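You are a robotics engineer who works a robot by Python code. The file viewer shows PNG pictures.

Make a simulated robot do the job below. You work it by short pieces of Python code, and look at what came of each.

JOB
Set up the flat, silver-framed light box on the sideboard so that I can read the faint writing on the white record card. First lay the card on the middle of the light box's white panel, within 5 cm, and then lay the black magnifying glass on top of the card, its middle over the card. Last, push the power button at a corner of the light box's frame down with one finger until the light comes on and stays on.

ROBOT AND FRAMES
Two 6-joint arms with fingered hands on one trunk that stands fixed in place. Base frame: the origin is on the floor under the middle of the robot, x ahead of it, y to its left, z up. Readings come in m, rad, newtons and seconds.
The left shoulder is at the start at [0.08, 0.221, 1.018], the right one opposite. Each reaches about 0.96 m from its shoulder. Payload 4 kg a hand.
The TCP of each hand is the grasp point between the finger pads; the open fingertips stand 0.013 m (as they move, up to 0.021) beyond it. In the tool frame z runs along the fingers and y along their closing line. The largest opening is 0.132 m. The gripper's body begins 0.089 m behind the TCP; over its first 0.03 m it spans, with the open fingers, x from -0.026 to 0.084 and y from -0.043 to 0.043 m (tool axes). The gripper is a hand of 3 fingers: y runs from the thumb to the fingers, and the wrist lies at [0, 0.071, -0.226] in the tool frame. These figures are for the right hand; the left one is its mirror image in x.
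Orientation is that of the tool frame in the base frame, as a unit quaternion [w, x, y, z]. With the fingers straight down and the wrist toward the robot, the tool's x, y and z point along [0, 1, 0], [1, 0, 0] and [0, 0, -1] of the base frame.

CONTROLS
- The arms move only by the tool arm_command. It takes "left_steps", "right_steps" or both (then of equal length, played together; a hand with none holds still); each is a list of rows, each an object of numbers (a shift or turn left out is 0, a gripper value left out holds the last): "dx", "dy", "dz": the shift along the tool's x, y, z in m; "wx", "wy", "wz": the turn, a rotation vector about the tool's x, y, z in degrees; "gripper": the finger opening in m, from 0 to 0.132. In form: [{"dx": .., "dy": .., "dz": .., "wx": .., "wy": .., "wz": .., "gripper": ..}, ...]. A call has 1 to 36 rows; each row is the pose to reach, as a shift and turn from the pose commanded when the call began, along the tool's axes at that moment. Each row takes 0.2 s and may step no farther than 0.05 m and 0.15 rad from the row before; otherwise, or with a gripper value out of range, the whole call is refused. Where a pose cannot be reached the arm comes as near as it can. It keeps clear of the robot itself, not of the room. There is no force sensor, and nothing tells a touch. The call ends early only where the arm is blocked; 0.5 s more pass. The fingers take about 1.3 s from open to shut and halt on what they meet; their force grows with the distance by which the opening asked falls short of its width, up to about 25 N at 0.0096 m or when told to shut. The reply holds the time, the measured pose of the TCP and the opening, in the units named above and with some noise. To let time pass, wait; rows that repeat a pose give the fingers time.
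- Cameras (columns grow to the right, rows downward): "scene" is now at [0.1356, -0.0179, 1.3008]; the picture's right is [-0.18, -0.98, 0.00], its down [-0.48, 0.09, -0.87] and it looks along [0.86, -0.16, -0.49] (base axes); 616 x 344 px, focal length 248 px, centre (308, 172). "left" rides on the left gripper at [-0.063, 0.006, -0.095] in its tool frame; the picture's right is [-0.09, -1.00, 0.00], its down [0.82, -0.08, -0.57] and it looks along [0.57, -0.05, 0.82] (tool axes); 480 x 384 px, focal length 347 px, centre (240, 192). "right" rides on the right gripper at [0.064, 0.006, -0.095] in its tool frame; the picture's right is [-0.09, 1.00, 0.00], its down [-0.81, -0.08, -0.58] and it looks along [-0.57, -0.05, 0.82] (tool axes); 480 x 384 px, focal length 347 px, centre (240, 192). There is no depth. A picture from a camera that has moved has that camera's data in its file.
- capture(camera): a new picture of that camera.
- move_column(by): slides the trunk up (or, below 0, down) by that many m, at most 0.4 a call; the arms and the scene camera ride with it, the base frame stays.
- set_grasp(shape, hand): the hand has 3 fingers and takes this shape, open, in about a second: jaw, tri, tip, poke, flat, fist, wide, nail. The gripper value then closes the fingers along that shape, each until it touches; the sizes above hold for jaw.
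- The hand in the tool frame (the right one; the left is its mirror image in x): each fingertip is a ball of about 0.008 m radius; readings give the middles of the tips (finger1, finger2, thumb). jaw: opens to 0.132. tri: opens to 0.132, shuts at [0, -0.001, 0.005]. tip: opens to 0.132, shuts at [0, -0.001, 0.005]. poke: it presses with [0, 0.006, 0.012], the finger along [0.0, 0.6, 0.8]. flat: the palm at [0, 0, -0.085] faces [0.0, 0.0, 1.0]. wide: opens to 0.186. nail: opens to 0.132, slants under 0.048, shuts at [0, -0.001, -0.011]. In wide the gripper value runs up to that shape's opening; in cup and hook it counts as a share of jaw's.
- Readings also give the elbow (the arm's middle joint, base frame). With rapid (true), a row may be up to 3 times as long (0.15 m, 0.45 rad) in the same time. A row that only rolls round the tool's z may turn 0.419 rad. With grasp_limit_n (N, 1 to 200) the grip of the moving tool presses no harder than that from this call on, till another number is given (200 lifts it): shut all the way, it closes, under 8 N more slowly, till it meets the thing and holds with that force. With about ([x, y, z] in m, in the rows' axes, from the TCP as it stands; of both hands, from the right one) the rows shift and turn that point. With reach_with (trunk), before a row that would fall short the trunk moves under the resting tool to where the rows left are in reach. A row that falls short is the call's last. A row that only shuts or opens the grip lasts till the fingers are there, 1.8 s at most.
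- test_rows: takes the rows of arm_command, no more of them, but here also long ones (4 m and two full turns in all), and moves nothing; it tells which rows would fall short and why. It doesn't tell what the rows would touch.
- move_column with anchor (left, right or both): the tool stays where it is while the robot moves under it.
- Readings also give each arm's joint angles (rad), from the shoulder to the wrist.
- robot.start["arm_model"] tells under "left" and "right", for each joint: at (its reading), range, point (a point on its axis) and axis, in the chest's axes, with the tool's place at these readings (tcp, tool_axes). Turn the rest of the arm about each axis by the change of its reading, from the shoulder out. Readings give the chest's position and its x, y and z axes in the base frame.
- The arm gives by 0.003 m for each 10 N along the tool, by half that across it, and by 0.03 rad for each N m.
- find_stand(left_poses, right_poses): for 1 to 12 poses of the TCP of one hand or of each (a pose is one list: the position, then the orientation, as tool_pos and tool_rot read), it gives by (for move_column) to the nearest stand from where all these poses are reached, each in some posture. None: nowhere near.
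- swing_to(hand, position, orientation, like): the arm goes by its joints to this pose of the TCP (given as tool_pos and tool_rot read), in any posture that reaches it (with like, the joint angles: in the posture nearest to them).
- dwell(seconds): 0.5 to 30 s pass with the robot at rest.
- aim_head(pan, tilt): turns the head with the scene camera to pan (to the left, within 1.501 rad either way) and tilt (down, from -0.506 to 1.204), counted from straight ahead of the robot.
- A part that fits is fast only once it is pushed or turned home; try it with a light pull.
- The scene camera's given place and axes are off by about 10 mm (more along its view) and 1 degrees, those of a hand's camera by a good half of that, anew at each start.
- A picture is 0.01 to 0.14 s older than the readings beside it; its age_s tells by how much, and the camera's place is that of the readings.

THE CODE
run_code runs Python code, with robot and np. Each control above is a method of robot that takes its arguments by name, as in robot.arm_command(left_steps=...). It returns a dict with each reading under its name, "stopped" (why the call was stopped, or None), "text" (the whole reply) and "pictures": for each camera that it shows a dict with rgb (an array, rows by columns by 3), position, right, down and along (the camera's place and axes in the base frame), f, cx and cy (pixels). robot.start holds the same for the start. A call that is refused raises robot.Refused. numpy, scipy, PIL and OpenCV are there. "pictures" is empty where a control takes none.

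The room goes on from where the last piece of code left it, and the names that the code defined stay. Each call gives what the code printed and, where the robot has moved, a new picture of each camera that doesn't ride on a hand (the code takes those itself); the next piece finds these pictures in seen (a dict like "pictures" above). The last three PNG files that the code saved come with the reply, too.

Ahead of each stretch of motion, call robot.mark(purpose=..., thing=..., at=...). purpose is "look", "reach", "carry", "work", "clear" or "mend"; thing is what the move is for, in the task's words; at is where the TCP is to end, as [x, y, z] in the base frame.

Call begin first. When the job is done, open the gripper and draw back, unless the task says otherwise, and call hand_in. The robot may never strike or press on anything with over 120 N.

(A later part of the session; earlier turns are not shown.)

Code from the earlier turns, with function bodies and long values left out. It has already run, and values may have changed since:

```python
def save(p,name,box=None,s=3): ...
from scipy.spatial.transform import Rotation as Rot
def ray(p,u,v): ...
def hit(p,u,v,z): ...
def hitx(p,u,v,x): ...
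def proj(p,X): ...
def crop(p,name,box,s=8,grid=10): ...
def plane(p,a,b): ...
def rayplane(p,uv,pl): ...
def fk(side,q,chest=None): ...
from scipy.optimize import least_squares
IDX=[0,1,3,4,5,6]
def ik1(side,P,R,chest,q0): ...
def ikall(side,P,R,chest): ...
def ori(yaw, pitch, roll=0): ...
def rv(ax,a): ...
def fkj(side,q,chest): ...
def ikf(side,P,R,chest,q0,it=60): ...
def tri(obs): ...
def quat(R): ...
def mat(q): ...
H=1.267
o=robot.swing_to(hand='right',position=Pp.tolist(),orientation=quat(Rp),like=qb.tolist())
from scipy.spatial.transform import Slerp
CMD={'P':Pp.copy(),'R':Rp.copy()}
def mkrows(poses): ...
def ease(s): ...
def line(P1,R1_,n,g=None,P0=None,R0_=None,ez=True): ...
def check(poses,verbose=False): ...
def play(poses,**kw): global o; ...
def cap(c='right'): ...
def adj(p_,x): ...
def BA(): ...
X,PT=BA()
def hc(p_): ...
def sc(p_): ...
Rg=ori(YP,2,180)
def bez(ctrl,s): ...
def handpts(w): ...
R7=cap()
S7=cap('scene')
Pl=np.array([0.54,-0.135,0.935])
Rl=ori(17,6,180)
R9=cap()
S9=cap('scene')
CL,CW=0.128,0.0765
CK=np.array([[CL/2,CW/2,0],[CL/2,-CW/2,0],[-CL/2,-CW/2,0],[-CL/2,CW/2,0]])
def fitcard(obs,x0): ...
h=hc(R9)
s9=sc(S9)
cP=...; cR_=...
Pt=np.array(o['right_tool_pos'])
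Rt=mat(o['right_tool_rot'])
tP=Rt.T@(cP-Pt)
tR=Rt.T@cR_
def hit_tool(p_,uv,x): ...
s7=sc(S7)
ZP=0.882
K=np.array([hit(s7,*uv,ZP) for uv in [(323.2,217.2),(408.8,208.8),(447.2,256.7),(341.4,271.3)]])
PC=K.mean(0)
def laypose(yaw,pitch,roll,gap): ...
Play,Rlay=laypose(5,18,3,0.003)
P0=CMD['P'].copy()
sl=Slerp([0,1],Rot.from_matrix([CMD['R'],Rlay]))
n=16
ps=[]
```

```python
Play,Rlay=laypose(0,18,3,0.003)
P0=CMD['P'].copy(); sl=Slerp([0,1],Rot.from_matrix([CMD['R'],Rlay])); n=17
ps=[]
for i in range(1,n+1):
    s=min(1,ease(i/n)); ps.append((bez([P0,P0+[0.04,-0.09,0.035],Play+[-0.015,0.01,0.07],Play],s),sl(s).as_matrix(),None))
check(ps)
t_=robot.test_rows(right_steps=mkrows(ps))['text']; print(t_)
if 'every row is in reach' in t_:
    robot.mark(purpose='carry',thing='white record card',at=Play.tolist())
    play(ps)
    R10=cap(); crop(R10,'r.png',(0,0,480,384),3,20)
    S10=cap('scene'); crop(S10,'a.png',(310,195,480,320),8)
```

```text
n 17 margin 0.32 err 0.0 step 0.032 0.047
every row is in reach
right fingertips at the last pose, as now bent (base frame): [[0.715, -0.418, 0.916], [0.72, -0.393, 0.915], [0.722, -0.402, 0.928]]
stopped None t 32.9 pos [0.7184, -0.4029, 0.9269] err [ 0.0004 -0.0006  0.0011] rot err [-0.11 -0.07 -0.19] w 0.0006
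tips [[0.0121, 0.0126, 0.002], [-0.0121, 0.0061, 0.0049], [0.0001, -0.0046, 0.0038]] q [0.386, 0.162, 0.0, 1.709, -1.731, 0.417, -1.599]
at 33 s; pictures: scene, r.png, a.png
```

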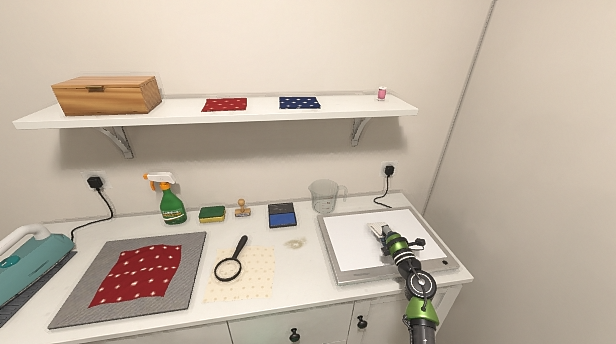

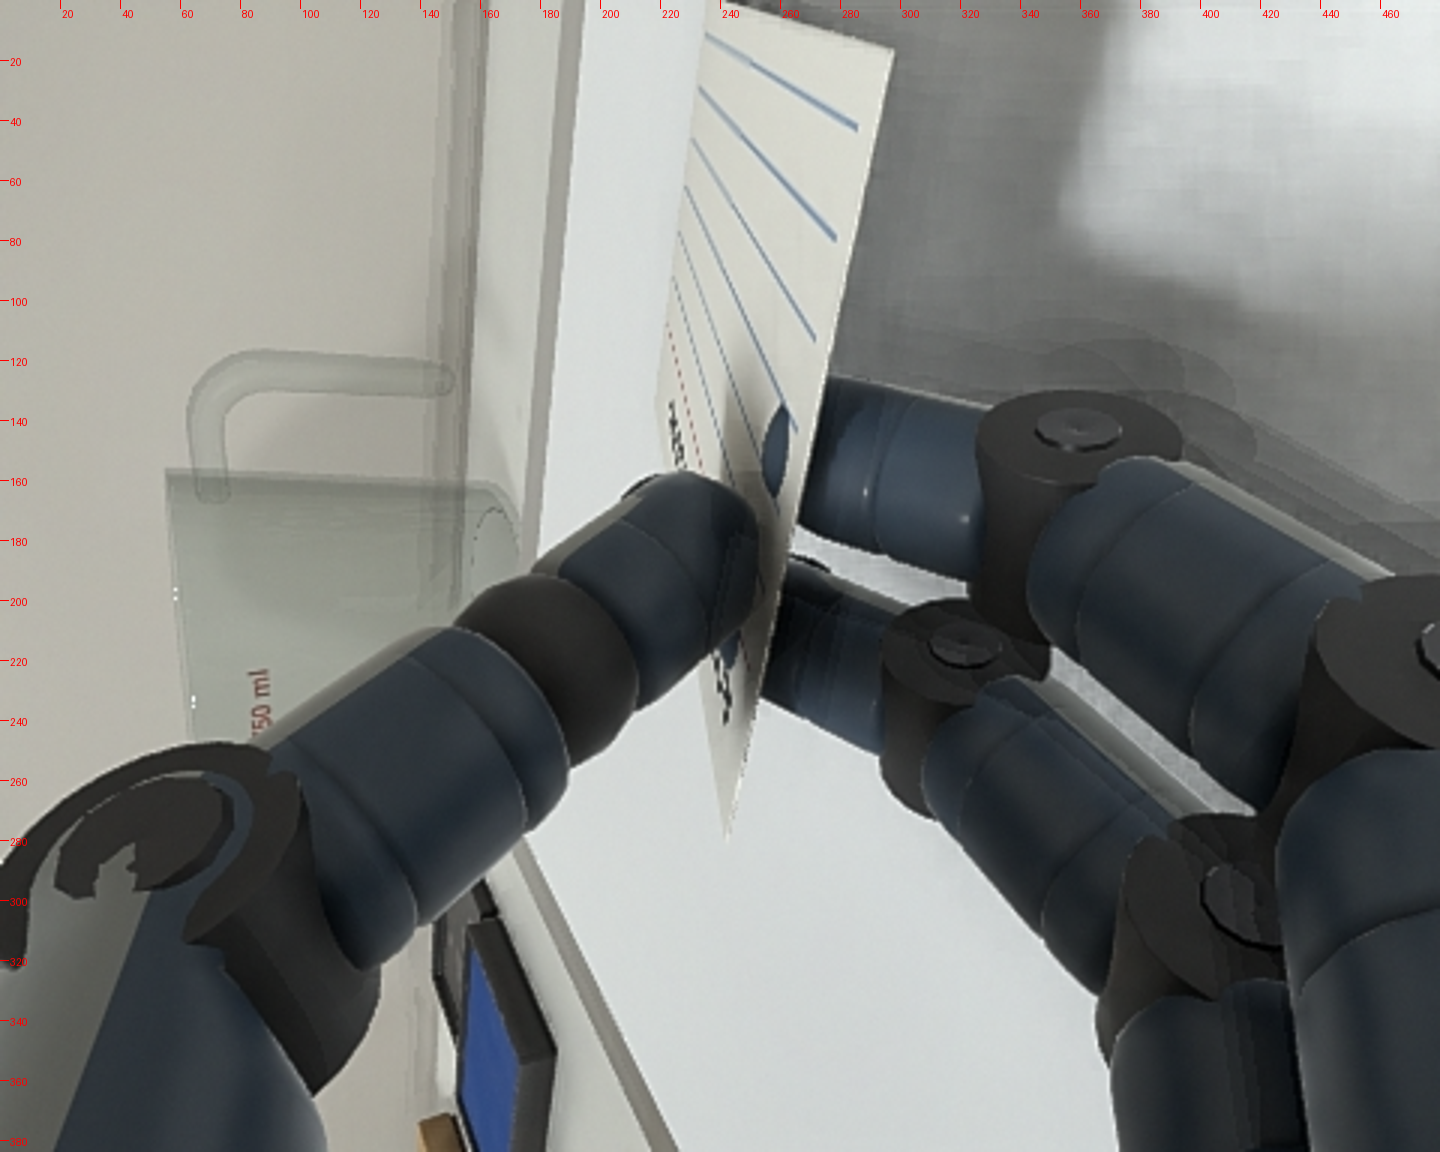

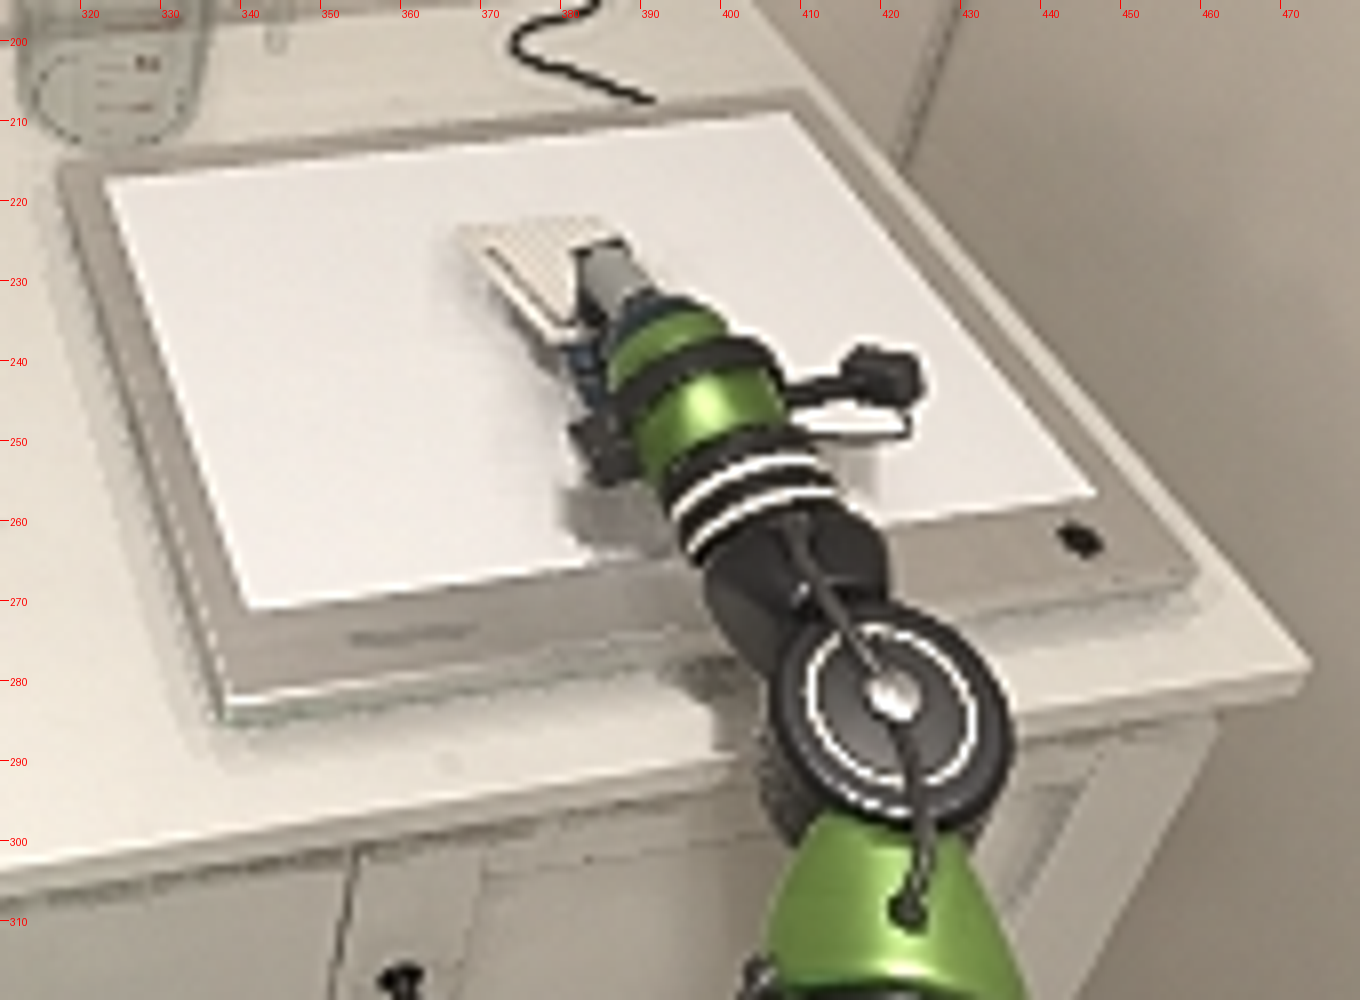

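```python
P0=CMD['P'].copy(); R_=CMD['R']
ps=[(P0+[0,0,-0.003],R_,None),(P0+[0,0,-0.006],R_,None),(P0+[0,0,-0.006],R_,0.024)]
ps+=[(P0+d,R_,None) for d in np.array([(-0.005,0,-0.006),(-0.013,0,-0.006),(-0.023,0,-0.006),(-0.034,0,-0.005),(-0.045,0,-0.002),(-0.054,0.002,0.006),(-0.060,0.006,0.018)])]
check(ps)
robot.mark(purpose='clear',thing='white record card',at=ps[-1][0].tolist())
play(ps)
R11=cap(); crop(R11,'r.png',(0,0,480,384),3,20)
S11=cap('scene'); crop(S11,'a.png',(310,195,480,320),8)
```

```text
n 10 margin 0.64 err 0.0 step 0.014 0
stopped None t 36.2 pos [0.6575, -0.3974, 0.9441] err [-0.0005 -0.0011  0.0003] rot err [-0.23  0.14 -0.01] w 0.0242
tips [[0.0119, 0.0201, 0.0049], [-0.0123, 0.0207, 0.0059], [0.0005, -0.0211, 0.0037]] q [0.431, 0.023, 0.0, 1.93, -1.862, 0.478, -1.436]
at 36 s; pictures: scene, r.png, a.png
```

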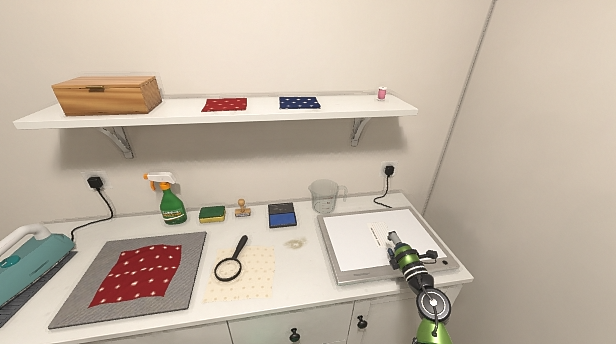

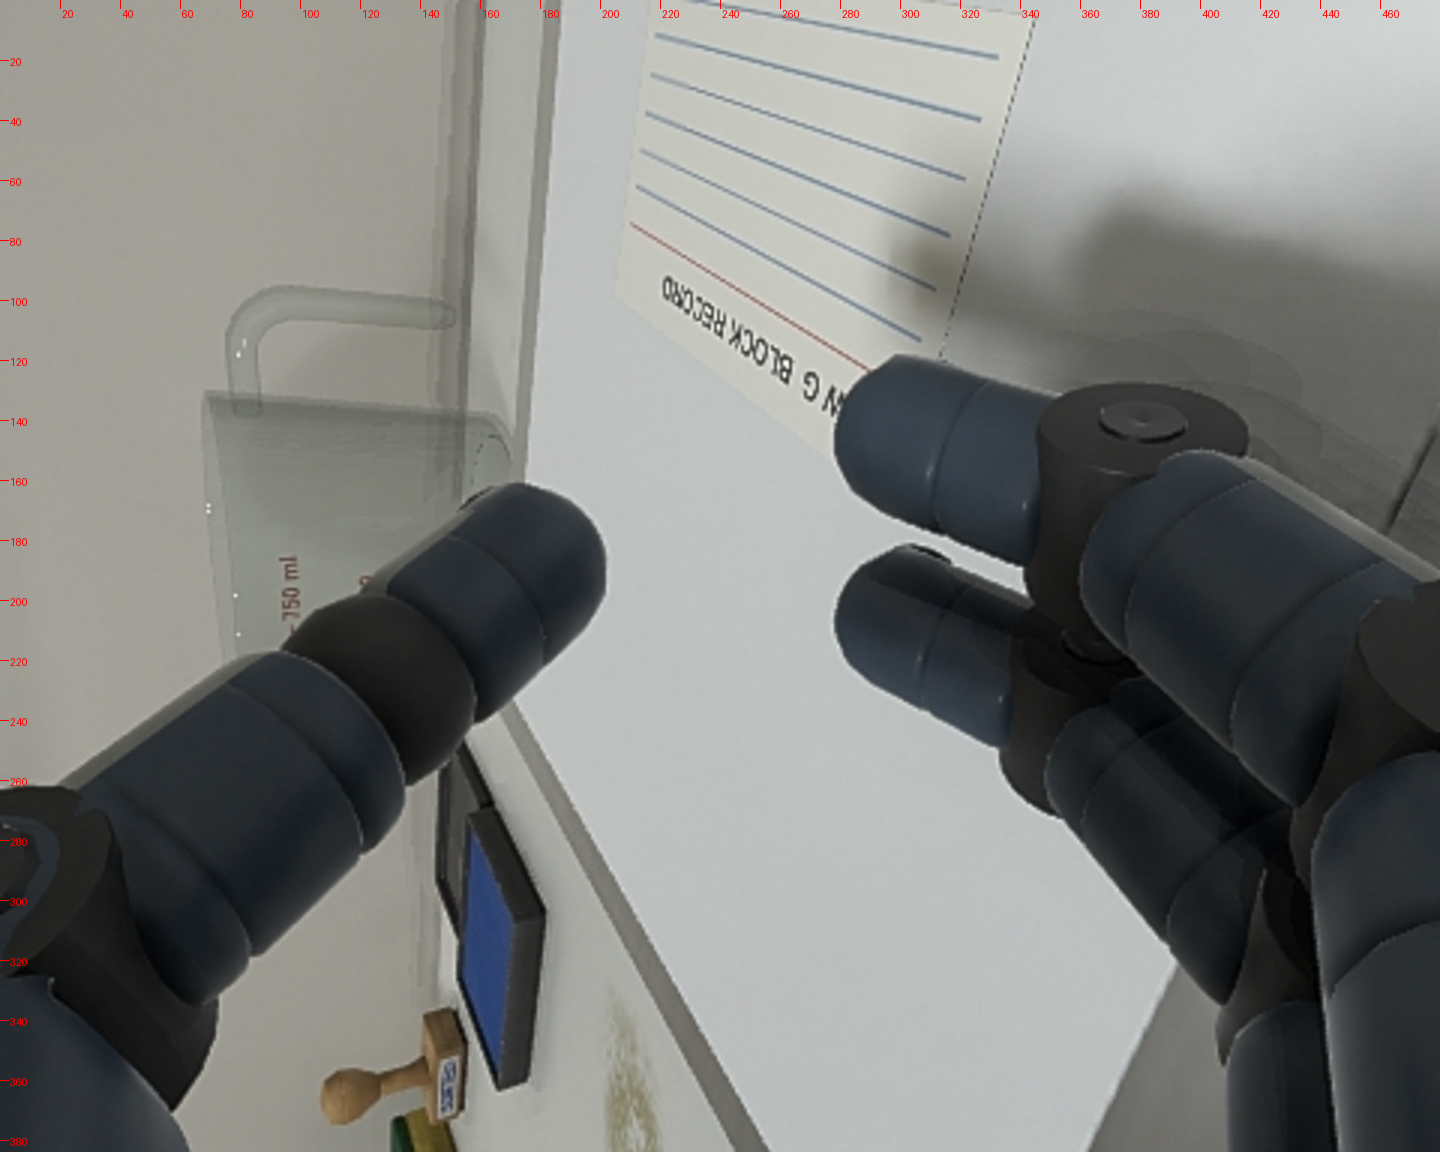

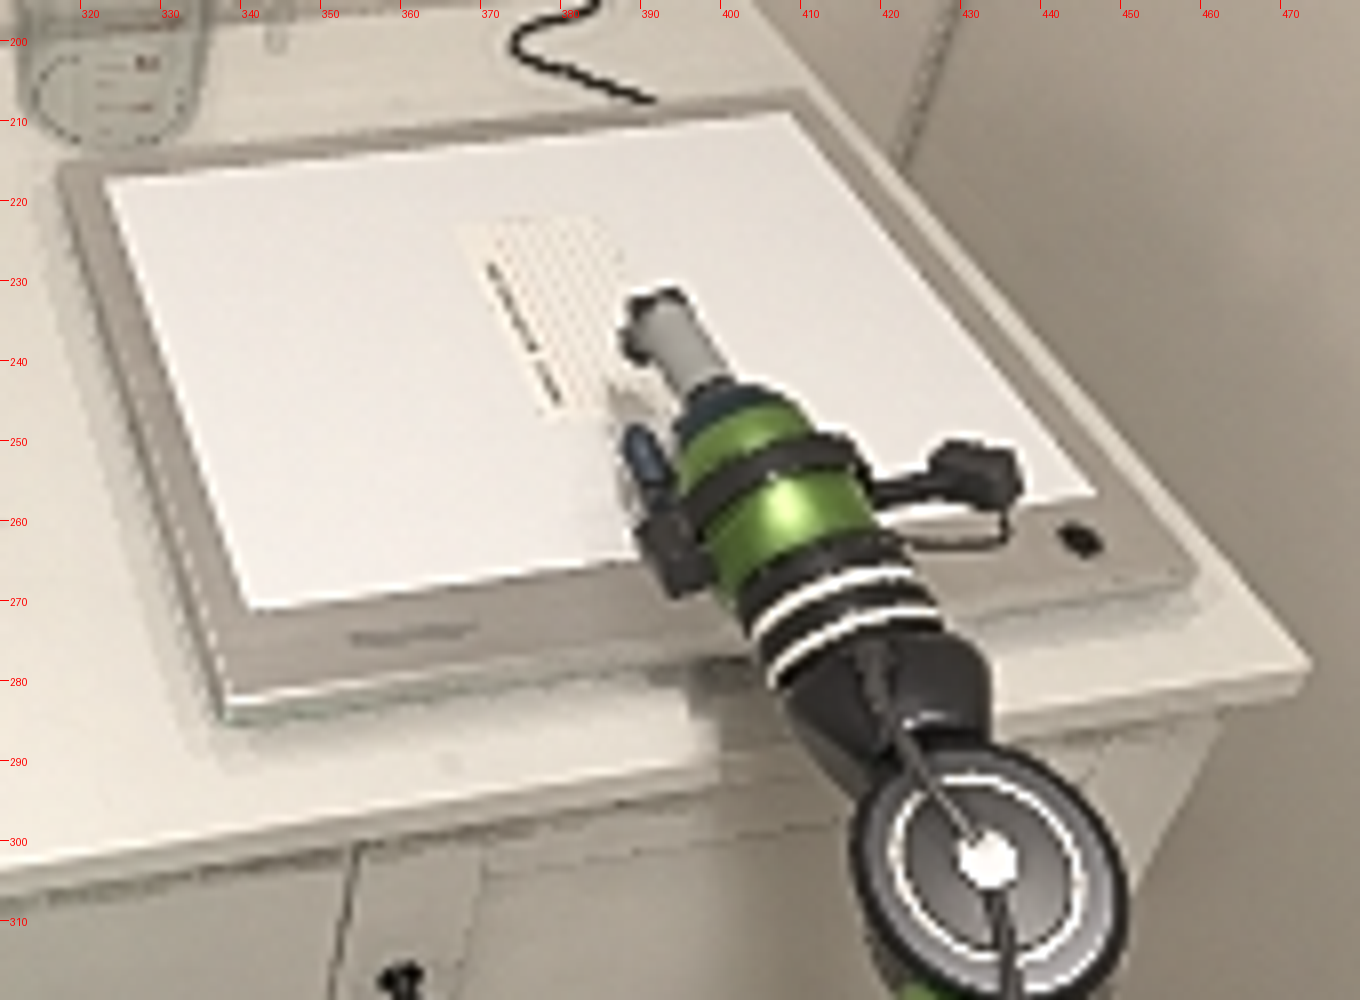

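```python
h=hc(R11)
for z in (0.879,0.882,0.885):
    b0=hit(h,212,61.7,z); b1=hit(h,307,113.3,z); print(z,b0,b1,np.linalg.norm(b0-b1),'c1',hit(h,204.5,98,z),'c3',hit(h,345.5,4,z))
print('blue len ref',np.linalg.norm(PT['blue0']-PT['blue1']))
s11=sc(S11); print([hit(s11,*uv,ZP) for uv in [(367,223),(384.7,221.7),(378.3,247.5)]])
# magnifier from the scene picture
ring=[(214,271),(216,263.7),(221.5,259.3),(229,257.6),(237,259),(241.7,267),(239.7,274),(233,279.3),(225,281.7),(217.5,279)]
W=np.array([hit(s7,*uv,0.868) for uv in ring])[:,:2]
A=np.c_[2*W,np.ones(len(W))]; sol=np.linalg.lstsq(A,(W**2).sum(1),rcond=None)[0]; MC=sol[:2]; print('ring',MC,np.sqrt(sol[2]+MC@MC))
he=hit(s7,245.3,235.2,0.872); nk=hit(s7,234.3,258,0.868); print('end',he,'neck',nk,np.degrees(np.arctan2(*(he[:2]-MC)[::-1])),np.linalg.norm(he[:2]-MC))
for a_,b_ in [((232,257),(236.8,257.6)),((235.5,250),(240.3,251)),((239.5,241.5),(246,243))]: print(hit(s7,*a_,0.868),hit(s7,*b_,0.868))
crop(R7,'b.png',(200,50,270,220),8)
```

```text
0.879 [ 0.8375 -0.4128  0.879 ] [ 0.7133 -0.4069  0.879 ] 0.12438476984068397 c1 [ 0.8449 -0.383   0.879 ] c3 [ 0.7049 -0.4569  0.879 ]
0.882 [ 0.8308 -0.4136  0.882 ] [ 0.7097 -0.4078  0.882 ] 0.1212138131416713 c1 [ 0.838  -0.3845  0.882 ] c3 [ 0.7016 -0.4565  0.882 ]
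0.885 [ 0.8241 -0.4144  0.885 ] [ 0.7062 -0.4087  0.885 ] 0.11804285644265874 c1 [ 0.8311 -0.386   0.885 ] c3 [ 0.6982 -0.4562  0.885 ]
blue len ref 0.11906690294090481
[array([ 0.8324, -0.3904,  0.882 ]), array([ 0.8285, -0.4644,  0.882 ]), array([ 0.7042, -0.3815,  0.882 ])]
ring [0.7097 0.1378] 0.046307992476514154
end [0.8507 0.0865 0.872 ] neck [0.751 0.12  0.868] -19.970936256761924 0.1500413348635533
[0.7566 0.1281 0.868 ] [0.7514 0.1118 0.868 ]
[0.7865 0.1185 0.868 ] [0.7791 0.1016 0.868 ]
[0.8256 0.1069 0.868 ] [0.8143 0.0831 0.868 ]
at 36 s; pictures: b.png
```

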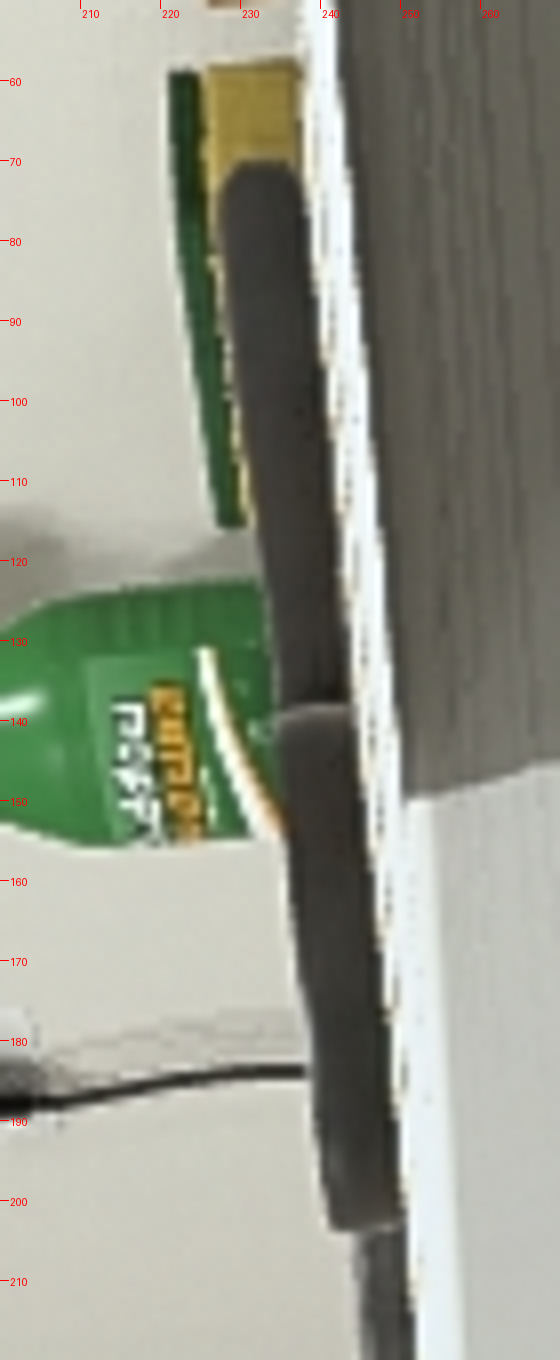

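```python
CC=np.array([0.768,-0.4207,0.883])
q=np.array([-.4,1,0,.5,-2.7,1.1,-1.1])
for n_,P,R in [('pick',(0.71,0.138,0.876),ori(-20,90,90)),('pick-12',(0.71,0.138,0.876),ori(-12,90,90)),('pre',(0.70,0.132,0.96),ori(-20,82,90)),('lift',(0.70,0.12,0.94),ori(-20,90,90)),('mid',(0.72,-0.15,0.96),ori(-20,90,90)),('place',(0.745,-0.412,0.897),ori(-20,90,90)),('place-15',(0.745,-0.412,0.897),ori(-15,90,90))]:
    q,e,mar,pts=ikf('right',np.array(P),R,H,q); print(n_,q[IDX].round(2),round(e,4),round(mar,2),pts[3],pts[5])
Pm=np.array([0.705,0.135,0.965]); Rm=ori(-20,80,90)
P0=CMD['P'].copy(); sl=Slerp([0,1],Rot.from_matrix([CMD['R'],Rm])); n=20
ps=[]
for i in range(1,n+1):
    s=min(1,ease(i/n)); ps.append((bez([P0,P0+[-0.02,0.06,0.09],Pm+[-0.03,-0.12,0.05],Pm],s),sl(s).as_matrix(),0.112 if i>5 else None))
check(ps,True)
print(robot.test_rows(right_steps=mkrows(ps+line((0.71,0.138,0.876),ori(-20,90,90),5,P0=Pm,R0_=Rm)))['text'])
```

```text
pick [-0.45  0.96  0.77 -2.65  1.23 -0.82] 0.0 0.22 [ 0.3765 -0.0781  1.0849] [0.6859 0.0716 1.1015]
pick-12 [-0.44  1.    0.69 -2.58  1.27 -0.97] 0.0 0.29 [ 0.3842 -0.078   1.0982] [0.6954 0.0688 1.1015]
pre [-0.48  0.9   1.13 -2.78  1.42 -0.73] 0.0 0.09 [ 0.3606 -0.074   1.0642] [0.6464 0.0763 1.1834]
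lift [-0.43  0.93  1.01 -2.66  1.43 -0.73] 0.0 0.2 [ 0.3743 -0.0857  1.0757] [0.6759 0.0536 1.1655]
mid [-0.01  0.83  1.27 -2.48  1.77 -0.96] 0.0 0.24 [ 0.3826 -0.2189  1.0433] [ 0.6959 -0.2164  1.1855]
place [ 0.38  1.07  0.62 -2.44  1.68 -1.52] 0.0 0.32 [ 0.4015 -0.3505  1.1199] [ 0.721  -0.4785  1.1225]
place-15 [ 0.38  1.11  0.53 -2.44  1.7  -1.62] 0.0 0.31 [ 0.4076 -0.3526  1.1361] [ 0.7268 -0.4803  1.1225]
[ 0.657 -0.392  0.95 ] [ 0.43  0.03  1.95 -1.94  0.51 -1.36] dq 0.08 wr [ 0.43 -0.38  0.99] el [ 0.13 -0.24  0.89]
[ 0.655 -0.384  0.957] [ 0.42  0.04  1.98 -2.03  0.57 -1.27] dq 0.09 wr [ 0.42 -0.38  1.01] el [ 0.13 -0.24  0.89]
[ 0.654 -0.373  0.966] [ 0.41  0.05  2.02 -2.13  0.64 -1.18] dq 0.09 wr [ 0.43 -0.37  1.03] el [ 0.13 -0.24  0.89]
[ 0.653 -0.356  0.975] [ 0.39  0.07  2.06 -2.22  0.71 -1.1 ] dq 0.09 wr [ 0.43 -0.36  1.05] el [ 0.14 -0.25  0.9 ]
[ 0.652 -0.335  0.984] [ 0.35  0.09  2.1  -2.31  0.8  -1.02] dq 0.09 wr [ 0.43 -0.35  1.07] el [ 0.15 -0.25  0.9 ]
[ 0.653 -0.307  0.992] [ 0.29  0.12  2.13 -2.4   0.89 -0.94] dq 0.09 wr [ 0.44 -0.33  1.09] el [ 0.16 -0.25  0.9 ]
[ 0.654 -0.275  0.998] [ 0.22  0.16  2.15 -2.49  0.98 -0.87] dq 0.09 wr [ 0.45 -0.3   1.11] el [ 0.17 -0.24  0.9 ]
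[ 0.656 -0.237  1.003] [ 0.14  0.2   2.16 -2.57  1.07 -0.81] dq 0.09 wr [ 0.46 -0.27  1.12] el [ 0.19 -0.24  0.91]
[ 0.659 -0.196  1.006] [ 0.05  0.25  2.14 -2.64  1.16 -0.76] dq 0.09 wr [ 0.47 -0.24  1.14] el [ 0.21 -0.23  0.91]
[ 0.663 -0.153  1.007] [-0.05  0.31  2.11 -2.71  1.24 -0.72] dq 0.09 wr [ 0.49 -0.2   1.15] el [ 0.23 -0.21  0.92]
[ 0.667 -0.109  1.006] [-0.14  0.38  2.05 -2.76  1.3  -0.69] dq 0.09 wr [ 0.5  -0.16  1.17] el [ 0.25 -0.2   0.93]
[ 0.672 -0.066  1.004] [-0.22  0.45  1.97 -2.8   1.36 -0.67] dq 0.08 wr [ 0.52 -0.12  1.18] el [ 0.27 -0.18  0.95]
[ 0.677 -0.025  1.   ] [-0.29  0.52  1.87 -2.82  1.39 -0.66] dq 0.1 wr [ 0.54 -0.08  1.18] el [ 0.29 -0.16  0.96]
[0.683 0.013 0.995] [-0.35  0.59  1.76 -2.84  1.42 -0.66] dq 0.11 wr [ 0.56 -0.05  1.19] el [ 0.3  -0.14  0.98]
[0.688 0.046 0.989] [-0.39  0.65  1.64 -2.84  1.43 -0.66] dq 0.12 wr [ 0.58 -0.01  1.19] el [ 0.32 -0.12  0.99]
[0.692 0.074 0.984] [-0.43  0.72  1.52 -2.84  1.43 -0.67] dq 0.12 wr [0.6  0.01 1.19] el [ 0.33 -0.11  1.01]
[0.697 0.096 0.978] [-0.45  0.78  1.4  -2.83  1.43 -0.69] dq 0.12 wr [0.61 0.04 1.19] el [ 0.34 -0.09  1.03]
[0.7   0.114 0.973] [-0.47  0.83  1.29 -2.82  1.42 -0.71] dq 0.11 wr [0.63 0.06 1.19] el [ 0.35 -0.08  1.04]
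[0.703 0.127 0.968] [-0.49  0.87  1.2  -2.81  1.41 -0.72] dq 0.09 wr [0.64 0.07 1.19] el [ 0.36 -0.08  1.06]
[0.705 0.135 0.965] [-0.49  0.91  1.13 -2.8   1.41 -0.74] dq 0.07 wr [0.64 0.08 1.19] el [ 0.36 -0.07  1.07]
n 20 margin 0.02 err 0.0 step 0.044 0.093
every row is in reach
right fingertips at the last pose, as now bent (base frame): [[0.714, 0.115, 0.871], [0.692, 0.123, 0.87], [0.717, 0.158, 0.872]]
at 36 s; pictures: scene
```

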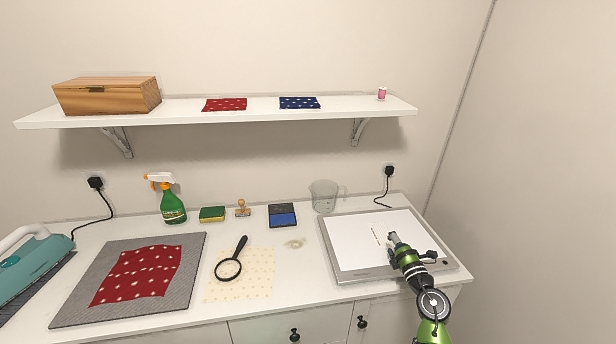

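```python
Pm=np.array([0.708,0.136,0.96]); Rm=ori(-12,80,90)
P0=CMD['P'].copy(); sl=Slerp([0,1],Rot.from_matrix([CMD['R'],Rm])); n=19
ps=[]
for i in range(1,n+1):
    s=min(1,ease(i/n)); ps.append((bez([P0,P0+[-0.01,0.06,0.09],Pm+[-0.02,-0.12,0.05],Pm],s),sl(s).as_matrix(),0.112 if i>5 else None))
check(ps)
robot.mark(purpose='reach',thing='black magnifying glass',at=[0.71,0.138,0.876])
play(ps)
R12=cap(); crop(R12,'r.png',(0,0,480,384),3,20)
S12=cap('scene'); crop(S12,'a.png',(310,195,480,320),8)
```

```text
n 19 margin 0.12 err 0.0 step 0.046 0.104
stopped None t 40.6 pos [0.7079, 0.1366, 0.9618] err [-0.0001  0.0006  0.0018] rot err [-0.21  0.1  -0.  ] w 0.1114
tips [[0.0124, 0.0642, 0.0056], [-0.0119, 0.0637, 0.0049], [-0.0004, -0.0647, 0.0036]] q [-0.476, 0.916, 0.0, 1.112, -2.714, 1.445, -0.874]
at 41 s; pictures: scene, r.png, a.png
```

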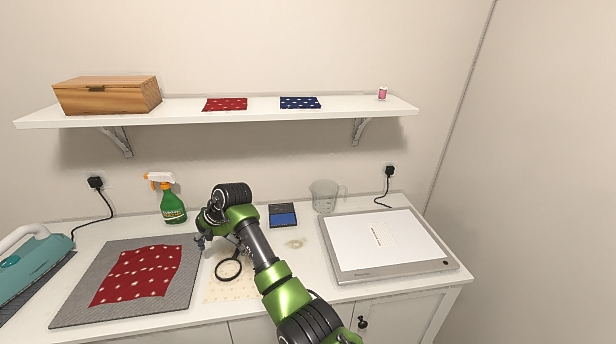

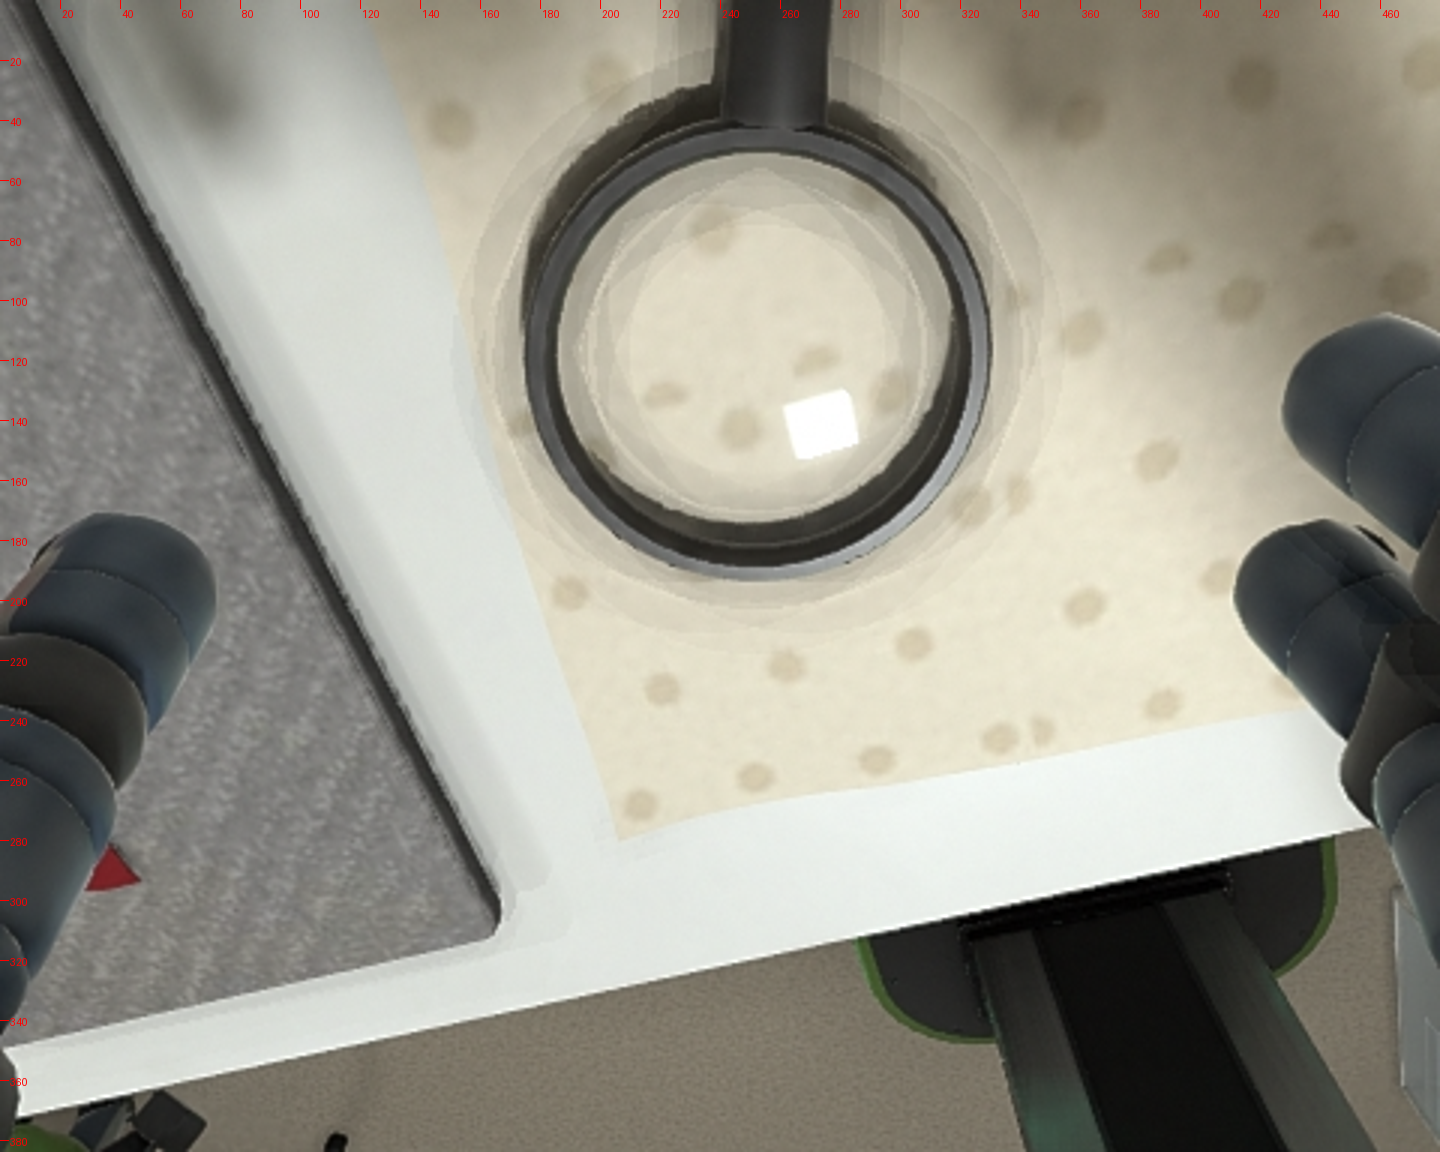

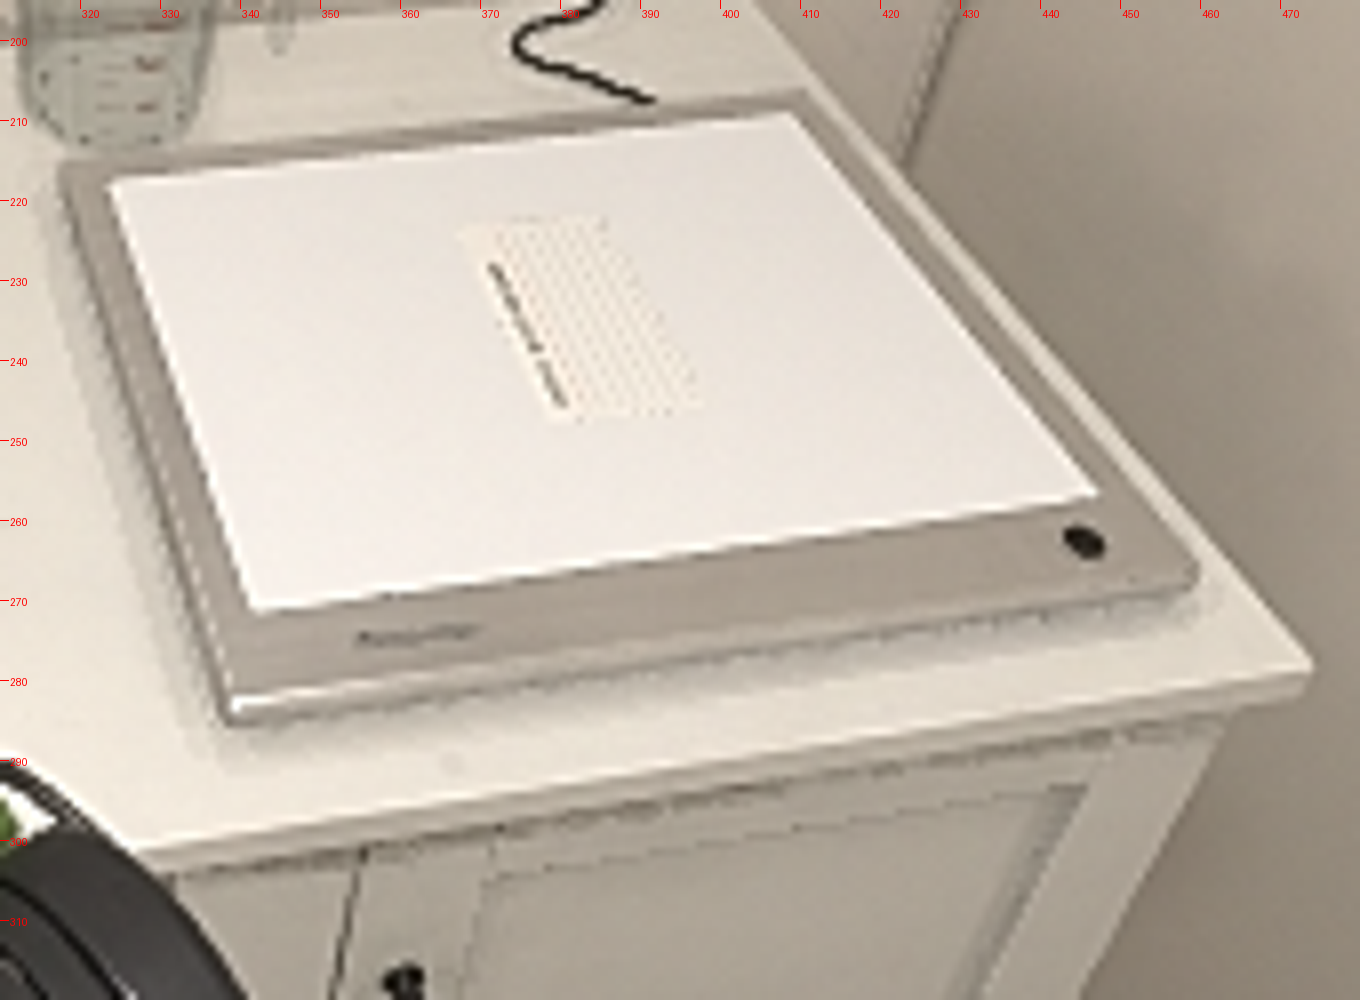

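```python
def circ(W):
    W=np.array(W)[:,:2]; A=np.c_[2*W,np.ones(len(W))]; s=np.linalg.lstsq(A,(W**2).sum(1),rcond=None)[0]; r_=np.sqrt(s[2]+s[:2]@s[:2]); return s[:2],r_,np.abs(np.linalg.norm(W-s[:2],axis=1)-r_).max()
h=hc(R12)
crop(R12,'b.png',(160,10,350,210),6)
outer=[(175,115),(181,146),(200,173),(226,189),(253,193.5),(283,187.5),(308,171),(325,145),(330.5,115),(322,81),(300,55),(258,42.5),(215,51),(188,73)]
for z in (0.872,0.875,0.878): print(z,circ([hit(h,*uv,z) for uv in outer]))
print('handle',[hit(h,*uv,0.869) for uv in [(240.5,38),(276,38),(243,2),(277,2)]])
s12=sc(S12); K2=np.array([hit(s12,*uv,0.883) for uv in [(367.3,223),(385.2,221.8),(398,246),(378.8,247.8)]]); print(K2,K2.mean(0))
K=np.array([hit(s12,*uv,0.883) for uv in [(323.6,217.4),(409.1,208.9),(447.5,256.7),(341.9,271.4)]]); print(K.mean(0),'button',hit(s12,445.6,262.7,0.886))
```

```text
0.872 (array([0.7074, 0.1332]), np.float64(0.04250225270971973), np.float64(0.0010007125882467854))
0.875 (array([0.7082, 0.133 ]), np.float64(0.04182811643242676), np.float64(0.0009848400964268186))
0.878 (array([0.7089, 0.1329]), np.float64(0.041153980155120146), np.float64(0.0009689676045918985))
handle [array([0.7509, 0.1266, 0.869 ]), array([0.7455, 0.1094, 0.869 ]), array([0.7658, 0.1206, 0.869 ]), array([0.7608, 0.1048, 0.869 ])]
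[[ 0.8317 -0.3898  0.883 ]
 [ 0.8272 -0.4643  0.883 ]
 [ 0.6994 -0.4529  0.883 ]
 [ 0.7024 -0.3809  0.883 ]] [ 0.7652 -0.422   0.883 ]
[ 0.759  -0.4125  0.883 ] button [ 0.6033 -0.5732  0.886 ]
at 41 s; pictures: b.png
```

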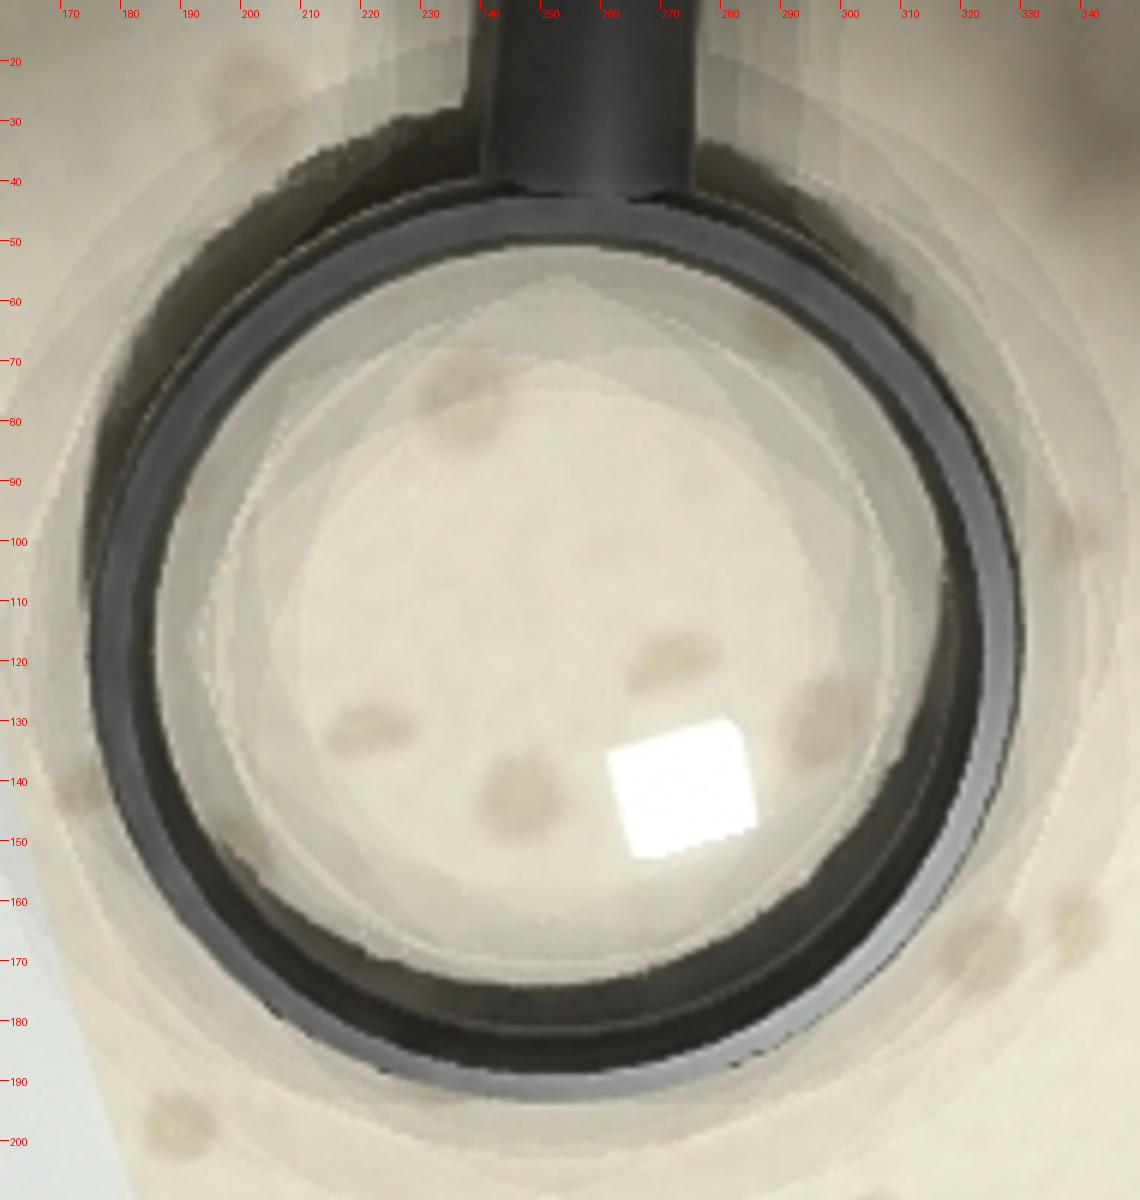

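```python
Rq=ori(-19.5,90,90)
Rq=Rq@Rot.from_euler('x',-0.8,degrees=True).as_matrix()
print('thumb/finger dz',(Rq@[0,-0.05,0.0036])[2],(Rq@[0,0.05,0.0052])[2])
Pq=np.array([0.7082,0.1328,0.8742])
P0=CMD['P'].copy(); sl=Slerp([0,1],Rot.from_matrix([CMD['R'],Rq])); n=8
ps=[]
for i in range(1,n+1):
    s=min(1,ease(i/n)); s2=min(1,s*1.3)
    ps.append((np.r_[(P0+(Pq-P0)*s2)[:2],(P0+(Pq-P0)*s)[2]],sl(s2).as_matrix(),0.104))
check(ps)
robot.mark(purpose='reach',thing='black magnifying glass',at=Pq.tolist())
play(ps)
R13=cap(); crop(R13,'r.png',(0,0,480,384),3,20)
```

```text
thumb/finger dz -0.004297758103390758 -0.004501384107891118
n 8 margin 0.16 err 0.0 step 0.014 0.046
stopped None t 42.7 pos [0.7089, 0.1338, 0.8747] err [0.0007 0.001  0.0005] rot err [0.02 0.21 0.16] w 0.1025
tips [[0.0114, 0.0607, 0.0048], [-0.0123, 0.0589, 0.0055], [-0.0006, -0.0611, 0.0037]] q [-0.445, 0.949, 0.0, 0.798, -2.651, 1.26, -0.82]
at 43 s; pictures: scene, r.png
```

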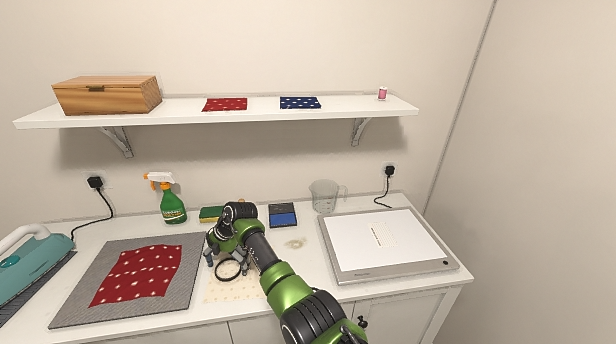

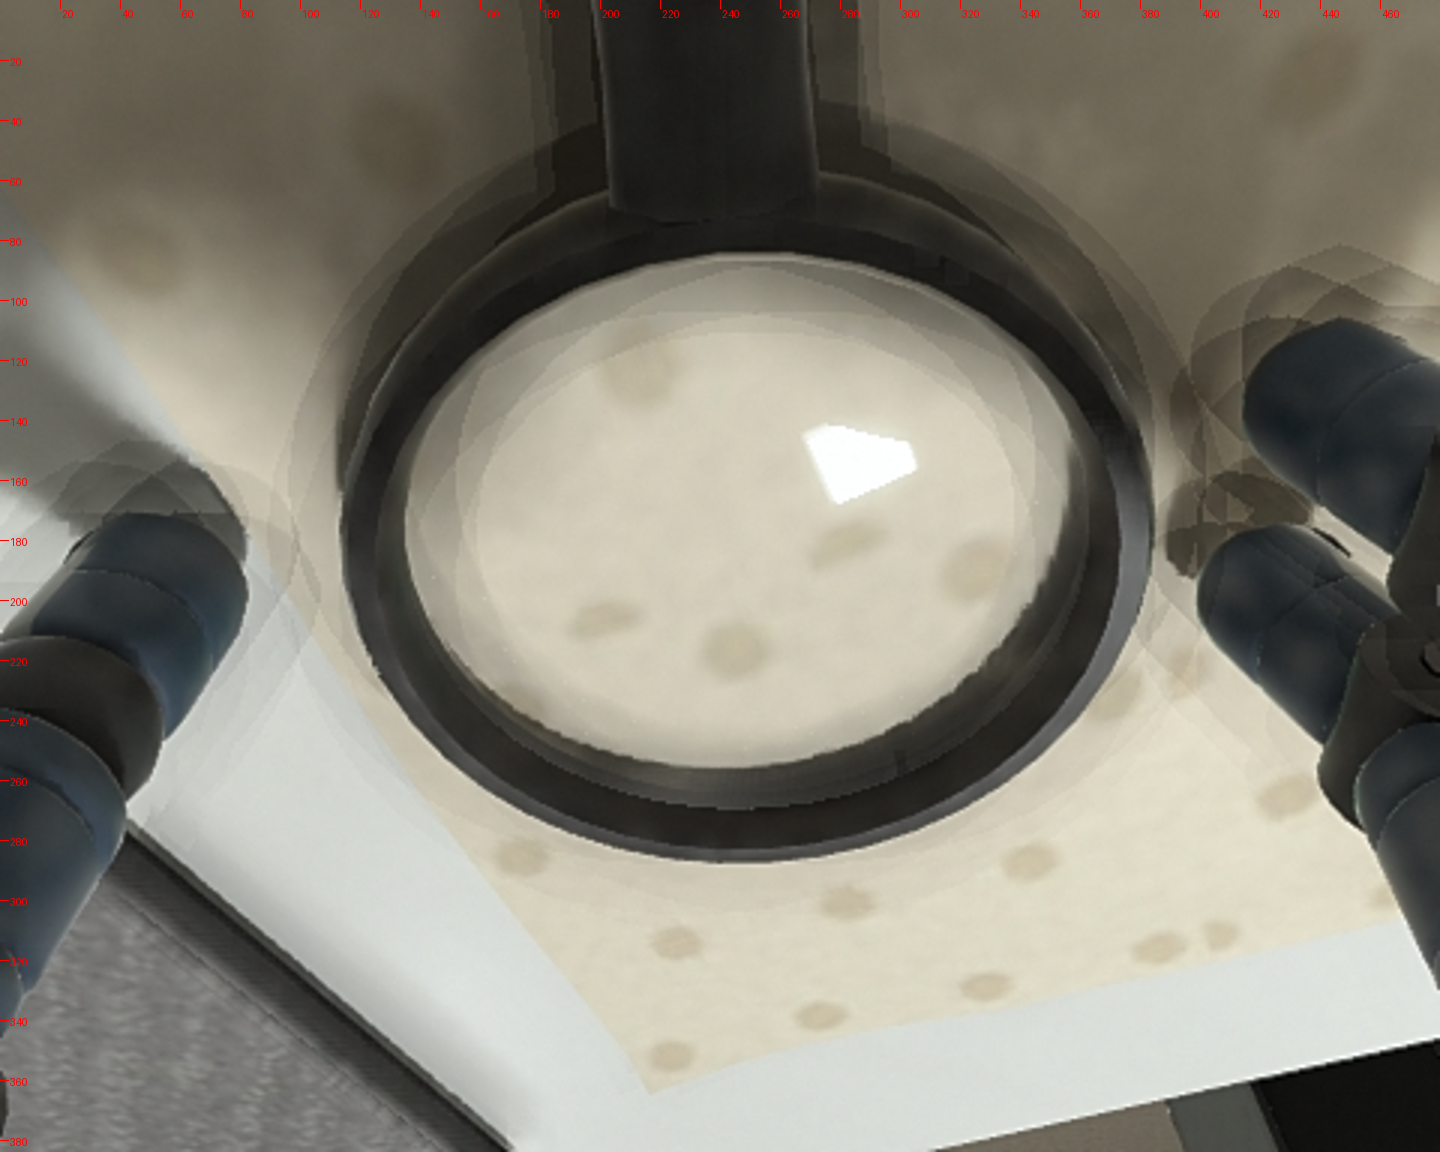

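```python
h=hc(R13)
o13=[(114,180),(125,222),(150,255),(195,280),(247,287.5),(300,279),(345,255),(373,218),(384.5,178),(372,128),(340,94),(240,73),(160,99),(125,138)]
for z in (0.872,0.875,0.878): print(z,circ([hit(h,*uv,z) for uv in o13]))
robot.mark(purpose='reach',thing='black magnifying glass',at=Pq.tolist())
play([(Pq,Rq,0.0)],grasp_limit_n=18)
R14=cap(); crop(R14,'r0.png',(0,0,480,384),2,20)
if 0.072<o['right_width']<0.092:
    robot.mark(purpose='carry',thing='black magnifying glass',at=[0.745,-0.413,0.897])
    ps=[(Pq+d,Rq,None) for d in np.array([(0,0,0.005),(0,0,0.013),(0,-0.001,0.024),(0,-0.003,0.036),(0,-0.006,0.046)])]
    check(ps); play(ps)
    R15=cap(); crop(R15,'r.png',(0,0,480,384),2,20)
    S15=cap('scene'); crop(S15,'a.png',(180,200,300,320),8)
```

```text
0.872 (array([0.704 , 0.1344]), np.float64(0.04315583553967945), np.float64(0.0010681541087371321))
0.875 (array([0.7061, 0.1335]), np.float64(0.04173941296342858), np.float64(0.0010330961015051487))
0.878 (array([0.7082, 0.1327]), np.float64(0.040322990387168266), np.float64(0.0009980380942618064))
stopped None t 44.4 pos [0.7091, 0.1337, 0.8746] err [0.0009 0.0009 0.0004] rot err [0.02 0.21 0.16] w 0.0744
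tips [[0.0116, 0.0468, 0.0047], [-0.0121, 0.0494, 0.005], [0.0003, -0.0444, 0.0034]] q [-0.445, 0.951, 0.0, 0.796, -2.651, 1.26, -0.82]
n 5 margin 0.2 err 0.0 step 0.012 0
stopped None t 45.9 pos [0.7083, 0.1252, 0.922] err [ 0.0001 -0.0016  0.0018] rot err [0.23 0.06 0.05] w 0.0744
tips [[0.0116, 0.0468, 0.0047], [-0.0121, 0.0494, 0.005], [0.0003, -0.0444, 0.0034]] q [-0.435, 0.956, 0.0, 0.922, -2.662, 1.381, -0.766]
at 46 s; pictures: scene, r0.png, r.png, a.png
```

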